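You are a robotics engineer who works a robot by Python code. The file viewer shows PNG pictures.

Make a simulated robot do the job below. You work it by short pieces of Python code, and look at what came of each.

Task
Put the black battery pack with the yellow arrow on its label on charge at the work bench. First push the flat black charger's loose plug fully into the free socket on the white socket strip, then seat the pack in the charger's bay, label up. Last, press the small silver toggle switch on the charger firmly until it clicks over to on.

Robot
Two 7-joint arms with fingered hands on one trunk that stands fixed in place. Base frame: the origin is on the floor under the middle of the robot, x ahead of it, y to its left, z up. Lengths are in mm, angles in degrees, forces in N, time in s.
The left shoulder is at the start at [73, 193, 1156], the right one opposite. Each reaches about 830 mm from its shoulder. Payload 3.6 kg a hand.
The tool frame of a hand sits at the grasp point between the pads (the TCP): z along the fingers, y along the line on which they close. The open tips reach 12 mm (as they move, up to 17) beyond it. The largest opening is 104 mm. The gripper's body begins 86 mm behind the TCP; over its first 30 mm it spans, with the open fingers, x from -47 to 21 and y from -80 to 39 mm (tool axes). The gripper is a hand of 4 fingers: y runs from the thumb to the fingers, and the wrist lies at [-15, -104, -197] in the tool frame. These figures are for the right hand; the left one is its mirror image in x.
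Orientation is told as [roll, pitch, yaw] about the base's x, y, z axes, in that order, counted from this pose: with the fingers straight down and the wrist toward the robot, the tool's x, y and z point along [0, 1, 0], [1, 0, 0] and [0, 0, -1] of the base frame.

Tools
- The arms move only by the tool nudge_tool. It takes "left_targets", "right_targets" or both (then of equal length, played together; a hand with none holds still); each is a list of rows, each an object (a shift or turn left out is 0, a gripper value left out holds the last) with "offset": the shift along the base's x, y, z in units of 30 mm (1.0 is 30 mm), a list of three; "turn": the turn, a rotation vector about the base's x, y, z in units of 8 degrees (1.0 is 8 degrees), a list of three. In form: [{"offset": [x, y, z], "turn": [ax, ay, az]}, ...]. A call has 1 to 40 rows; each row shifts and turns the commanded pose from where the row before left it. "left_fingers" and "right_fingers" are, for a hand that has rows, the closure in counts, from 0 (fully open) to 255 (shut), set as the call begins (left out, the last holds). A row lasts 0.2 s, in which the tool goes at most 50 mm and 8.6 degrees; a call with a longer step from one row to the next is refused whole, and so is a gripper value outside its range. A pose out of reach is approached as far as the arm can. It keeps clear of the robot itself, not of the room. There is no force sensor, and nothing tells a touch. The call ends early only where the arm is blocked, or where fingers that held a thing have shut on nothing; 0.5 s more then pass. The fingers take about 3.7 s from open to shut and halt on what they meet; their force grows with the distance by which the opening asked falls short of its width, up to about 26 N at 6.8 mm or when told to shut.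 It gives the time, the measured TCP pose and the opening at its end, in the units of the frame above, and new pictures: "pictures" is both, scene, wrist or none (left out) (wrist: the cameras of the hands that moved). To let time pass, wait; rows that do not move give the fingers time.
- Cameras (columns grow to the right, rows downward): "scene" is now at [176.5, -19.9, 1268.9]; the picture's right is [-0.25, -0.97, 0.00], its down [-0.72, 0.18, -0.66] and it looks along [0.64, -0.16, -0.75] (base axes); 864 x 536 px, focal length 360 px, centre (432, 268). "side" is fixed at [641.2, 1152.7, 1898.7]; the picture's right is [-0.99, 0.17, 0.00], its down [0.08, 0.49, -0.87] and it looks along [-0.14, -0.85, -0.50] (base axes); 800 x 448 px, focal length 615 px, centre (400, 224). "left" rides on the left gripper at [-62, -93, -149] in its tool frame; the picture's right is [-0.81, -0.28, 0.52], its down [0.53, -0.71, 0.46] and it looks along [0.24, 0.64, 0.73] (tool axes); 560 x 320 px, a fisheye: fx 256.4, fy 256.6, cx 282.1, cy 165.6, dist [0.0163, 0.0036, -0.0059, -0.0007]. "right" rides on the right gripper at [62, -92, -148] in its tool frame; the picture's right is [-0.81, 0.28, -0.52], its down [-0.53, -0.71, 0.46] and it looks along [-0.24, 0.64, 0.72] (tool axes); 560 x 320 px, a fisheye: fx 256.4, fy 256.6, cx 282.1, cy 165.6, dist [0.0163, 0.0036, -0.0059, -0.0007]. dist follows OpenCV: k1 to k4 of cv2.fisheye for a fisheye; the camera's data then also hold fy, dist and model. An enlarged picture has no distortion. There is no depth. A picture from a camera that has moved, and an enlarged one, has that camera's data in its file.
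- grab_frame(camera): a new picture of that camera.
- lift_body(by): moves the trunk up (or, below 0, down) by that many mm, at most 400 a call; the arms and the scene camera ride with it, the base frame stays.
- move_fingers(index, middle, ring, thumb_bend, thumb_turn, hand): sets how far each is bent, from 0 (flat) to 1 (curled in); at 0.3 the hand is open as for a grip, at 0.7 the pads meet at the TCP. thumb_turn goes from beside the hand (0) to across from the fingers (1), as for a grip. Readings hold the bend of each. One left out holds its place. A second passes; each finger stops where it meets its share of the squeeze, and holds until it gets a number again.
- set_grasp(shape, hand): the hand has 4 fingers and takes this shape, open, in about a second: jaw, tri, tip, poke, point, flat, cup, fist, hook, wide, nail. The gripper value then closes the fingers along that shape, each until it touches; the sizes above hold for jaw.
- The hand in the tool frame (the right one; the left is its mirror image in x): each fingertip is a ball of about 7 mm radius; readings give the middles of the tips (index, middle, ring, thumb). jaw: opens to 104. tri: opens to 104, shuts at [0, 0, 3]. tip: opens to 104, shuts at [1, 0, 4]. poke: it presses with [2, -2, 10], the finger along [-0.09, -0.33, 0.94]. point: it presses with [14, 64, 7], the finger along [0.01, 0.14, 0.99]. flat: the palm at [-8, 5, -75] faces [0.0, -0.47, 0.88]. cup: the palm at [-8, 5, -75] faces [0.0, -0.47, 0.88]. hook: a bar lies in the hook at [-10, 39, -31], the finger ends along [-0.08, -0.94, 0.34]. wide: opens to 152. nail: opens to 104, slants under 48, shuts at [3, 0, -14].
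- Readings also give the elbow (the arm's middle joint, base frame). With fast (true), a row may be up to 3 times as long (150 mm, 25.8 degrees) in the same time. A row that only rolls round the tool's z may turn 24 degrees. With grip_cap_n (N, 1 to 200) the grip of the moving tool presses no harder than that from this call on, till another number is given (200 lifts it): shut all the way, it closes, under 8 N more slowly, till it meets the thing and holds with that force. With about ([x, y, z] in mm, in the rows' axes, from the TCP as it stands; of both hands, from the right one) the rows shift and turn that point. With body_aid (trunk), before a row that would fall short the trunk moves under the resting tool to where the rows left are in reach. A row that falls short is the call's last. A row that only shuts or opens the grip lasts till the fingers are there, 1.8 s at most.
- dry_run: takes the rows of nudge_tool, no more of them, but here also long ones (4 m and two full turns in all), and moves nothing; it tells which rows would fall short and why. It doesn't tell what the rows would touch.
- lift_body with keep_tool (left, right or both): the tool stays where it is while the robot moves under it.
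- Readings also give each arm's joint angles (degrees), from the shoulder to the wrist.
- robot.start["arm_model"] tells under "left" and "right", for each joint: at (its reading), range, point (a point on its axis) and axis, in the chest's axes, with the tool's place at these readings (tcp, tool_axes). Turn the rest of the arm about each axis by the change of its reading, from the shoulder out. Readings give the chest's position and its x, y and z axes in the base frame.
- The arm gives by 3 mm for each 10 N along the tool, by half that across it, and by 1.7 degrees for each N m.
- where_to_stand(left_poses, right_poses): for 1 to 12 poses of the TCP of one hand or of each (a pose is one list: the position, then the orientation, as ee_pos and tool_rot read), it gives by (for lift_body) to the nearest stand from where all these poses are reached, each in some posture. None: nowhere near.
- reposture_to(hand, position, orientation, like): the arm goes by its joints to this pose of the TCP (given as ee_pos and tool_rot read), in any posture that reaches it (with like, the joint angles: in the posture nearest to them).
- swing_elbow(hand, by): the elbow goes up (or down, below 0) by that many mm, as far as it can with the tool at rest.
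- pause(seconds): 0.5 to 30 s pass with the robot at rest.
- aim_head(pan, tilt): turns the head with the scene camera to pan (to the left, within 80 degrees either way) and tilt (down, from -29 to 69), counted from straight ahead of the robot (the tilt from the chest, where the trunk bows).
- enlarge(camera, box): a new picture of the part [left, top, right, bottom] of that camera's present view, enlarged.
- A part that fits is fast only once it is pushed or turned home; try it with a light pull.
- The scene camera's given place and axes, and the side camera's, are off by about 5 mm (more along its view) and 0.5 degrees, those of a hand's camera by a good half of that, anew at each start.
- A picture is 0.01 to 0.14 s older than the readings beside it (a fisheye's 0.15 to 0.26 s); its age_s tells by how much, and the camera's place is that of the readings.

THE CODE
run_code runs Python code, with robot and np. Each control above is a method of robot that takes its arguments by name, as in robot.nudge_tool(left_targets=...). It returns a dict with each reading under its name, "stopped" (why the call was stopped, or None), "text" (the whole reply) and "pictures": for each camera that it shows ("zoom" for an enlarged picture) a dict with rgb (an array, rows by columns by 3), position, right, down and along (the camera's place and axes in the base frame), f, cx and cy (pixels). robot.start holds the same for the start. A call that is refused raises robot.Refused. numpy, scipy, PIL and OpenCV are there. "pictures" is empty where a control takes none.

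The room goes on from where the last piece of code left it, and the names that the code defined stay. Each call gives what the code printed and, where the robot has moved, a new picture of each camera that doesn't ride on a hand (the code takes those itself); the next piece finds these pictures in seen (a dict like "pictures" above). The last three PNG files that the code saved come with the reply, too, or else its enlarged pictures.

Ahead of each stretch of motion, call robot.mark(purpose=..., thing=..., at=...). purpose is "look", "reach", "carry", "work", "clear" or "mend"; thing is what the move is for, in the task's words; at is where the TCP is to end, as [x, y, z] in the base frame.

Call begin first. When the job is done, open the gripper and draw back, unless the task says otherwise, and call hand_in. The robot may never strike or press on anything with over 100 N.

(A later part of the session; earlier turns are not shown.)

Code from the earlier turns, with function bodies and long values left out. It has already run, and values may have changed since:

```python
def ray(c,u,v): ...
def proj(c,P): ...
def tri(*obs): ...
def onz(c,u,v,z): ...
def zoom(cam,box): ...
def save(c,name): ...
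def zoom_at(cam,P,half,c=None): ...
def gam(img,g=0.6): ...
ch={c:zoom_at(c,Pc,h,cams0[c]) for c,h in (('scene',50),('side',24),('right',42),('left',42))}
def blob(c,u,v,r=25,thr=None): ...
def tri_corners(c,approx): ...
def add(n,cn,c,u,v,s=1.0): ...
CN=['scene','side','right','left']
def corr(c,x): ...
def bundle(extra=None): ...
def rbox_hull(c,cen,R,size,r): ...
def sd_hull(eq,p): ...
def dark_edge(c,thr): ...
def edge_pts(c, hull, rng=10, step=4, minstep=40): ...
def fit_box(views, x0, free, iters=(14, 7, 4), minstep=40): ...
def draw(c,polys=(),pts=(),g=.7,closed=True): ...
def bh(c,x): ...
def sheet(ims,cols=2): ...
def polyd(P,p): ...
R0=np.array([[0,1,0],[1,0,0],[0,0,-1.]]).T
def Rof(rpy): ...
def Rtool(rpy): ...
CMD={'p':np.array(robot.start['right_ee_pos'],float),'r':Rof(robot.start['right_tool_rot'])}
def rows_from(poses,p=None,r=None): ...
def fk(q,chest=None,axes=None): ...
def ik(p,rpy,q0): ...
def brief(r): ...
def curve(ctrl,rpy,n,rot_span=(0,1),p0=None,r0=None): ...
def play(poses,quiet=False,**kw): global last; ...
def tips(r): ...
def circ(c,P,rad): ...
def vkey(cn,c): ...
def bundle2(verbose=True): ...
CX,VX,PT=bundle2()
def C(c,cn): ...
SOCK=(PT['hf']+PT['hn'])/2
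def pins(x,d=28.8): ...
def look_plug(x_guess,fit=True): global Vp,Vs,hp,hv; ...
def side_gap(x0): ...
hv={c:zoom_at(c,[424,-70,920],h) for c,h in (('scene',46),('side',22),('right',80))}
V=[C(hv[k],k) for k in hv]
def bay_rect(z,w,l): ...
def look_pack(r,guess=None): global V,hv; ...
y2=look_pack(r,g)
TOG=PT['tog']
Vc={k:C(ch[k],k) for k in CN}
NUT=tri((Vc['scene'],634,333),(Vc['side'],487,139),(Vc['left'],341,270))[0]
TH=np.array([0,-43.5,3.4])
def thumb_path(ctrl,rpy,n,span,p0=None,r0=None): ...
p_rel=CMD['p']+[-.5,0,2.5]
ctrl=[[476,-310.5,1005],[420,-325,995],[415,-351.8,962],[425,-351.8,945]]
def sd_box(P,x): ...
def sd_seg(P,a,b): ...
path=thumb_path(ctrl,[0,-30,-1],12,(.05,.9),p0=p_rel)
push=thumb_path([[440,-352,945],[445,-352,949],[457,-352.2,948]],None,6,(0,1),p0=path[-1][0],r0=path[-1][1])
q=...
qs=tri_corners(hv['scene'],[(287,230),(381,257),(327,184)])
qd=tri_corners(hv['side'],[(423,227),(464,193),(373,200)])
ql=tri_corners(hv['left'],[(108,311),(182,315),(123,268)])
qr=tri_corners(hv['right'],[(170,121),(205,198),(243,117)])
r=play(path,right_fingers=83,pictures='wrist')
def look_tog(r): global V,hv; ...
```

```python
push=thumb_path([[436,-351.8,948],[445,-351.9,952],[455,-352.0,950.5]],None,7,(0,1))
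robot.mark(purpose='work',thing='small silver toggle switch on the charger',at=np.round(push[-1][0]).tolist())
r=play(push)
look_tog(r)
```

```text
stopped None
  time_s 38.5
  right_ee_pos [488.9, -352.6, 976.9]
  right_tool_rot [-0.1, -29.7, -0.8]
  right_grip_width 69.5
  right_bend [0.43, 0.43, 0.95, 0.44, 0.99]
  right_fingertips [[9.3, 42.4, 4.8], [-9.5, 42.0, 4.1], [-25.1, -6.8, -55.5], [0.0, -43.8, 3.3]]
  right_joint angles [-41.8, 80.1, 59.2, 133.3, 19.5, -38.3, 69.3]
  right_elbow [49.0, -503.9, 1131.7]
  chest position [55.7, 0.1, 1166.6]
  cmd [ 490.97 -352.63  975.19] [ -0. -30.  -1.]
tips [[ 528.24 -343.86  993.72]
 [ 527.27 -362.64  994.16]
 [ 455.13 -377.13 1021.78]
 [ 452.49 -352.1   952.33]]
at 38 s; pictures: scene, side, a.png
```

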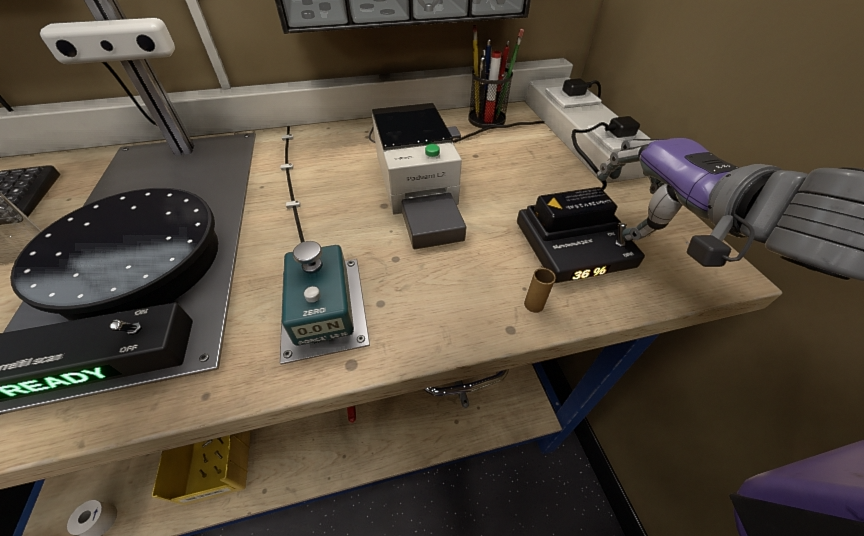

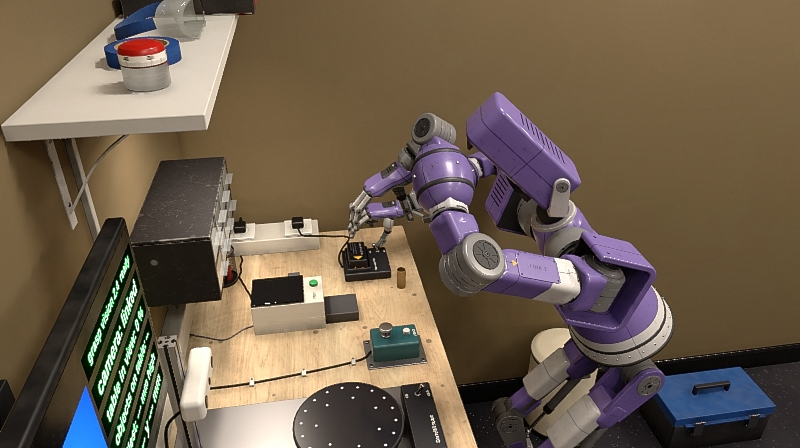

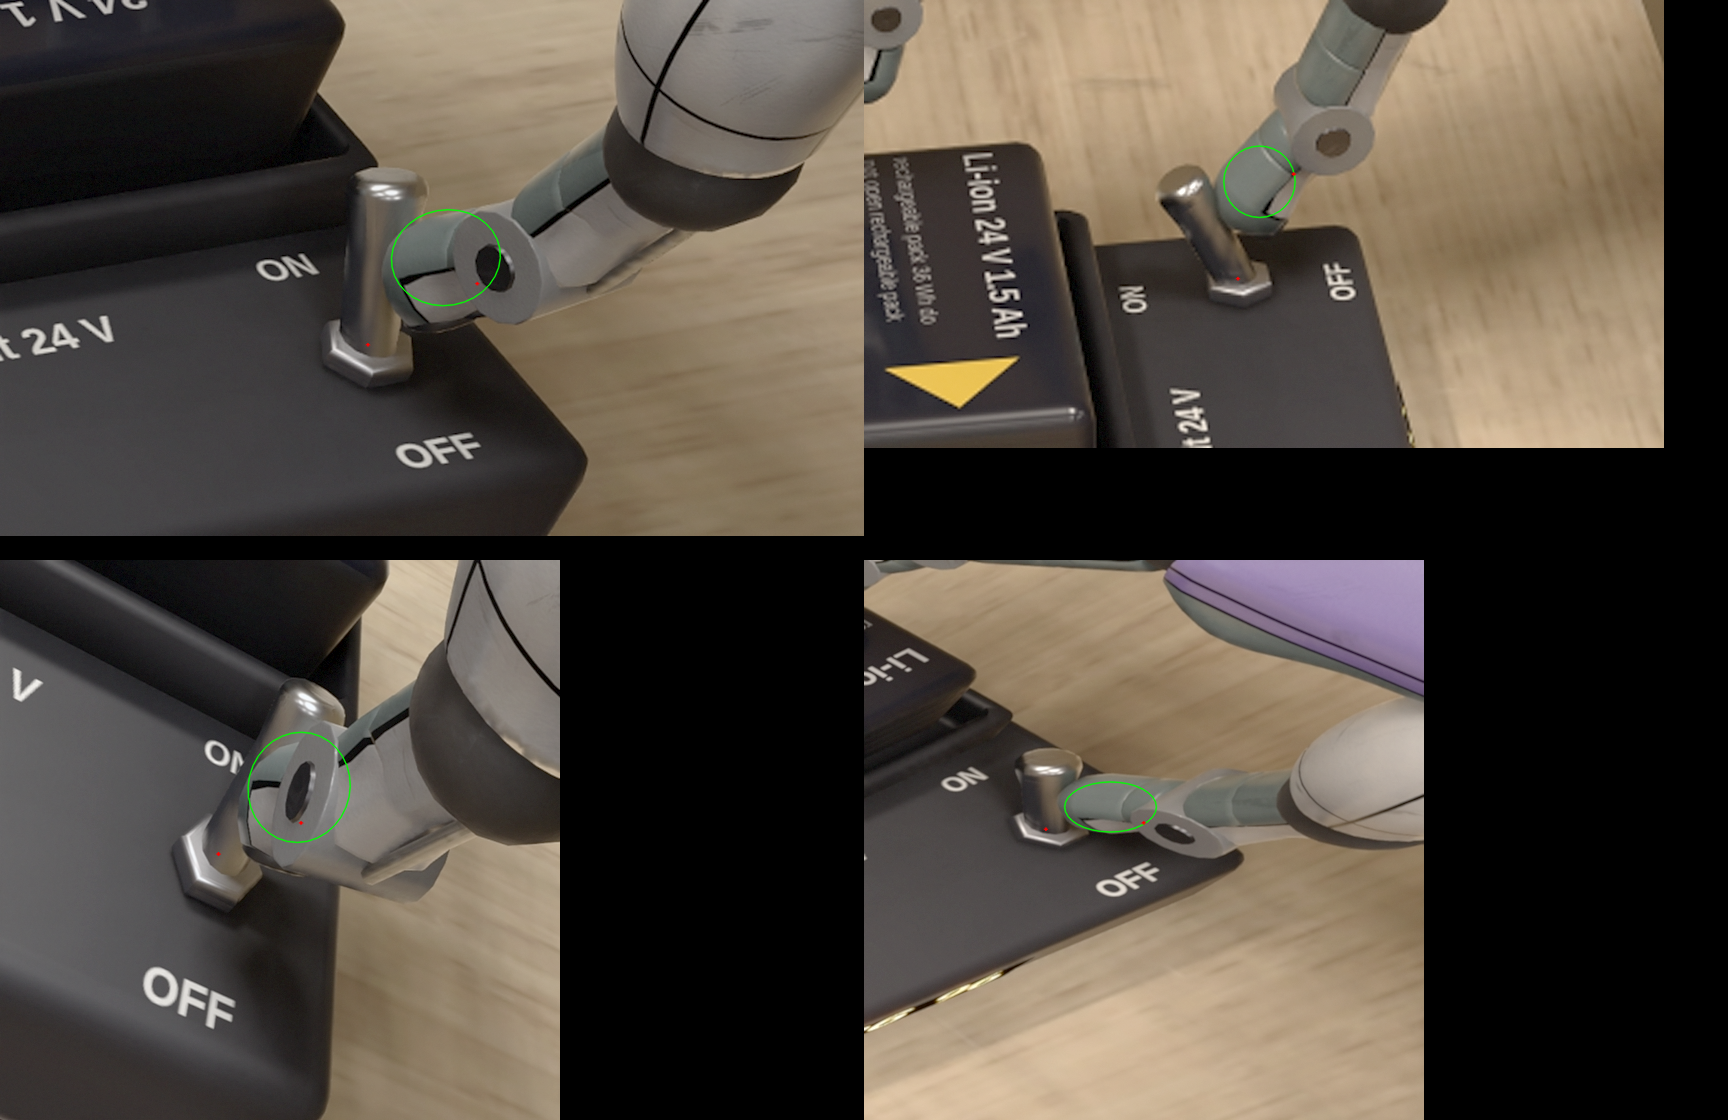

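```python
path=curve([CMD['p']+[-22,0,22],[455,-365,1050],[440,-380,1100]],[0,-20,0],8,(.2,1))
d=robot.dry_run(right_targets=rows_from(path));assert 'every row is in reach' in d['text'],d['text']
robot.mark(purpose='clear',thing='toggle switch on the charger',at=[440,-380,1100])
r=play(path,right_fingers=0)
c1,xa,E1=side_gap(np.r_[SOCK+[0,0,12],0,0,0,36,40.1,24.2,6.3])
f1=zoom('scene',[490,170,690,320]);f2=zoom('scene',[560,95,680,185]);f3=zoom('side',[275,205,425,300])
save(gam(f1['rgb'],.75),'a.png');save(f2,'b.png');save(gam(f3['rgb'],.75),'c.png')
print('tube expected at',proj(C(f1,'scene'),PT['tube']))
```

```text
stopped None
  time_s 40.7
  right_ee_pos [440.5, -377.4, 1100.7]
  right_tool_rot [-0.2, -19.9, 0.1]
  right_grip_width 97.3
  right_bend [0.31, 0.3, 0.95, 0.34, 0.97]
  right_fingertips [[7.6, 58.1, 3.0], [-8.9, 59.8, 4.1], [-25.1, -6.8, -55.5], [0.2, -60.1, 0.6]]
  right_joint angles [-38.3, 76.2, 92.1, 131.7, 73.7, -61.6, 32.2]
  right_elbow [29.5, -502.2, 1140.0]
  chest position [56.0, 0.1, 1166.3]
  cmd [ 440. -380. 1100.] [ -0. -20.   0.]
fit [ 681.42 -488.28  968.37    0.      0.      0.     36.     40.1    24.2     6.3 ] med res 0.7254048349436601 [168]
gap -0.3537508447163873
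tube expected at [[271.04 379.29]]
at 41 s; pictures: scene, side, a.png, b.png, c.png
```

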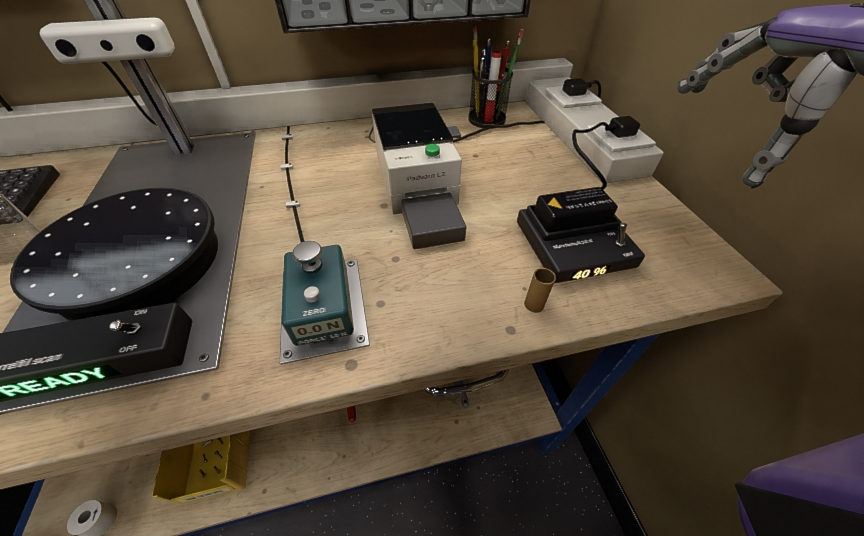

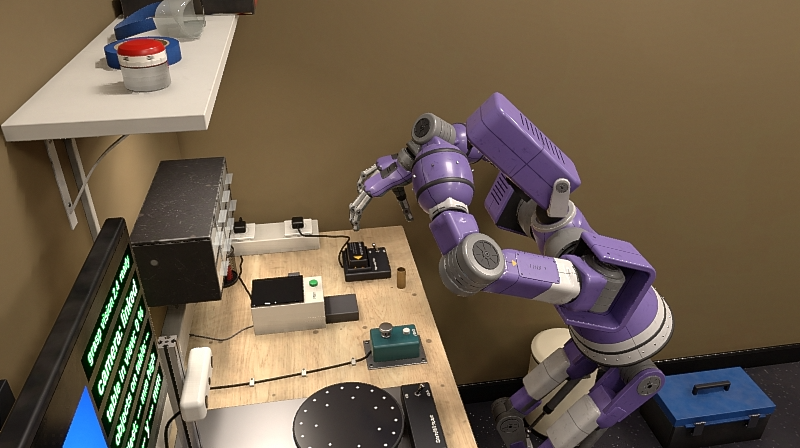

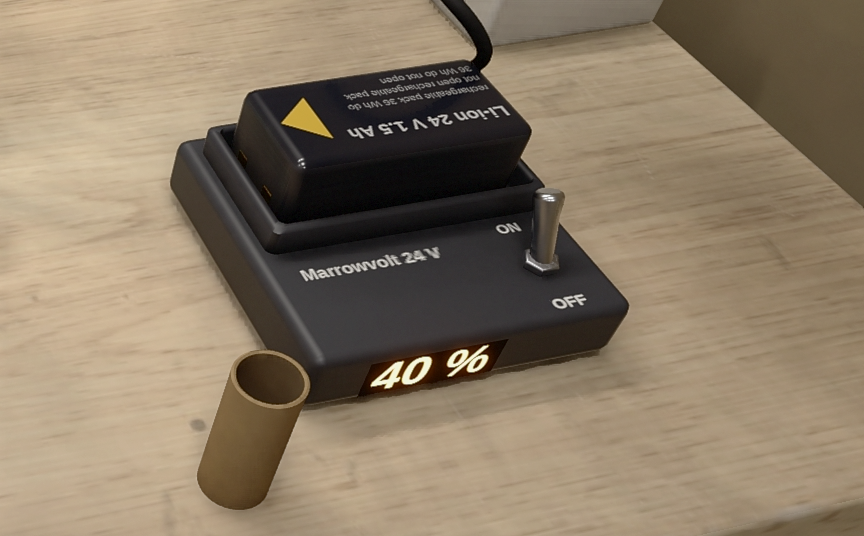

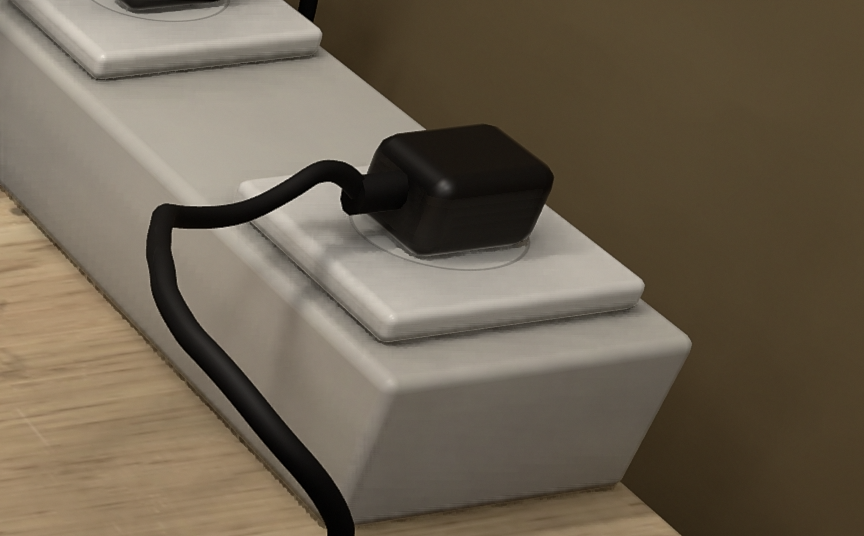

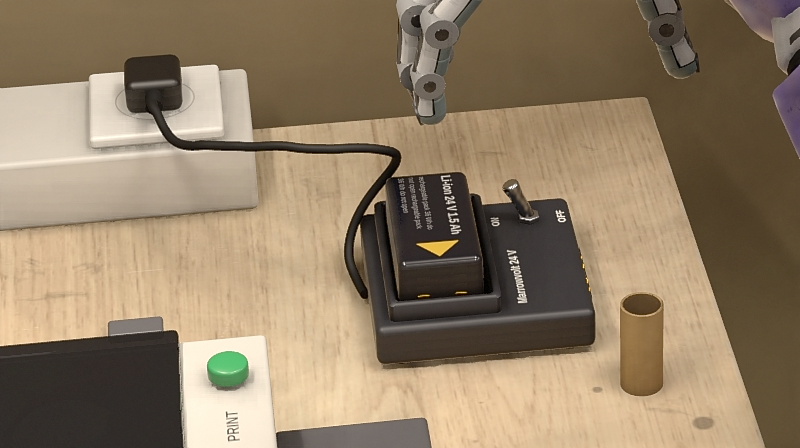

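Request:
hand_in()

```text
Handed in.
```

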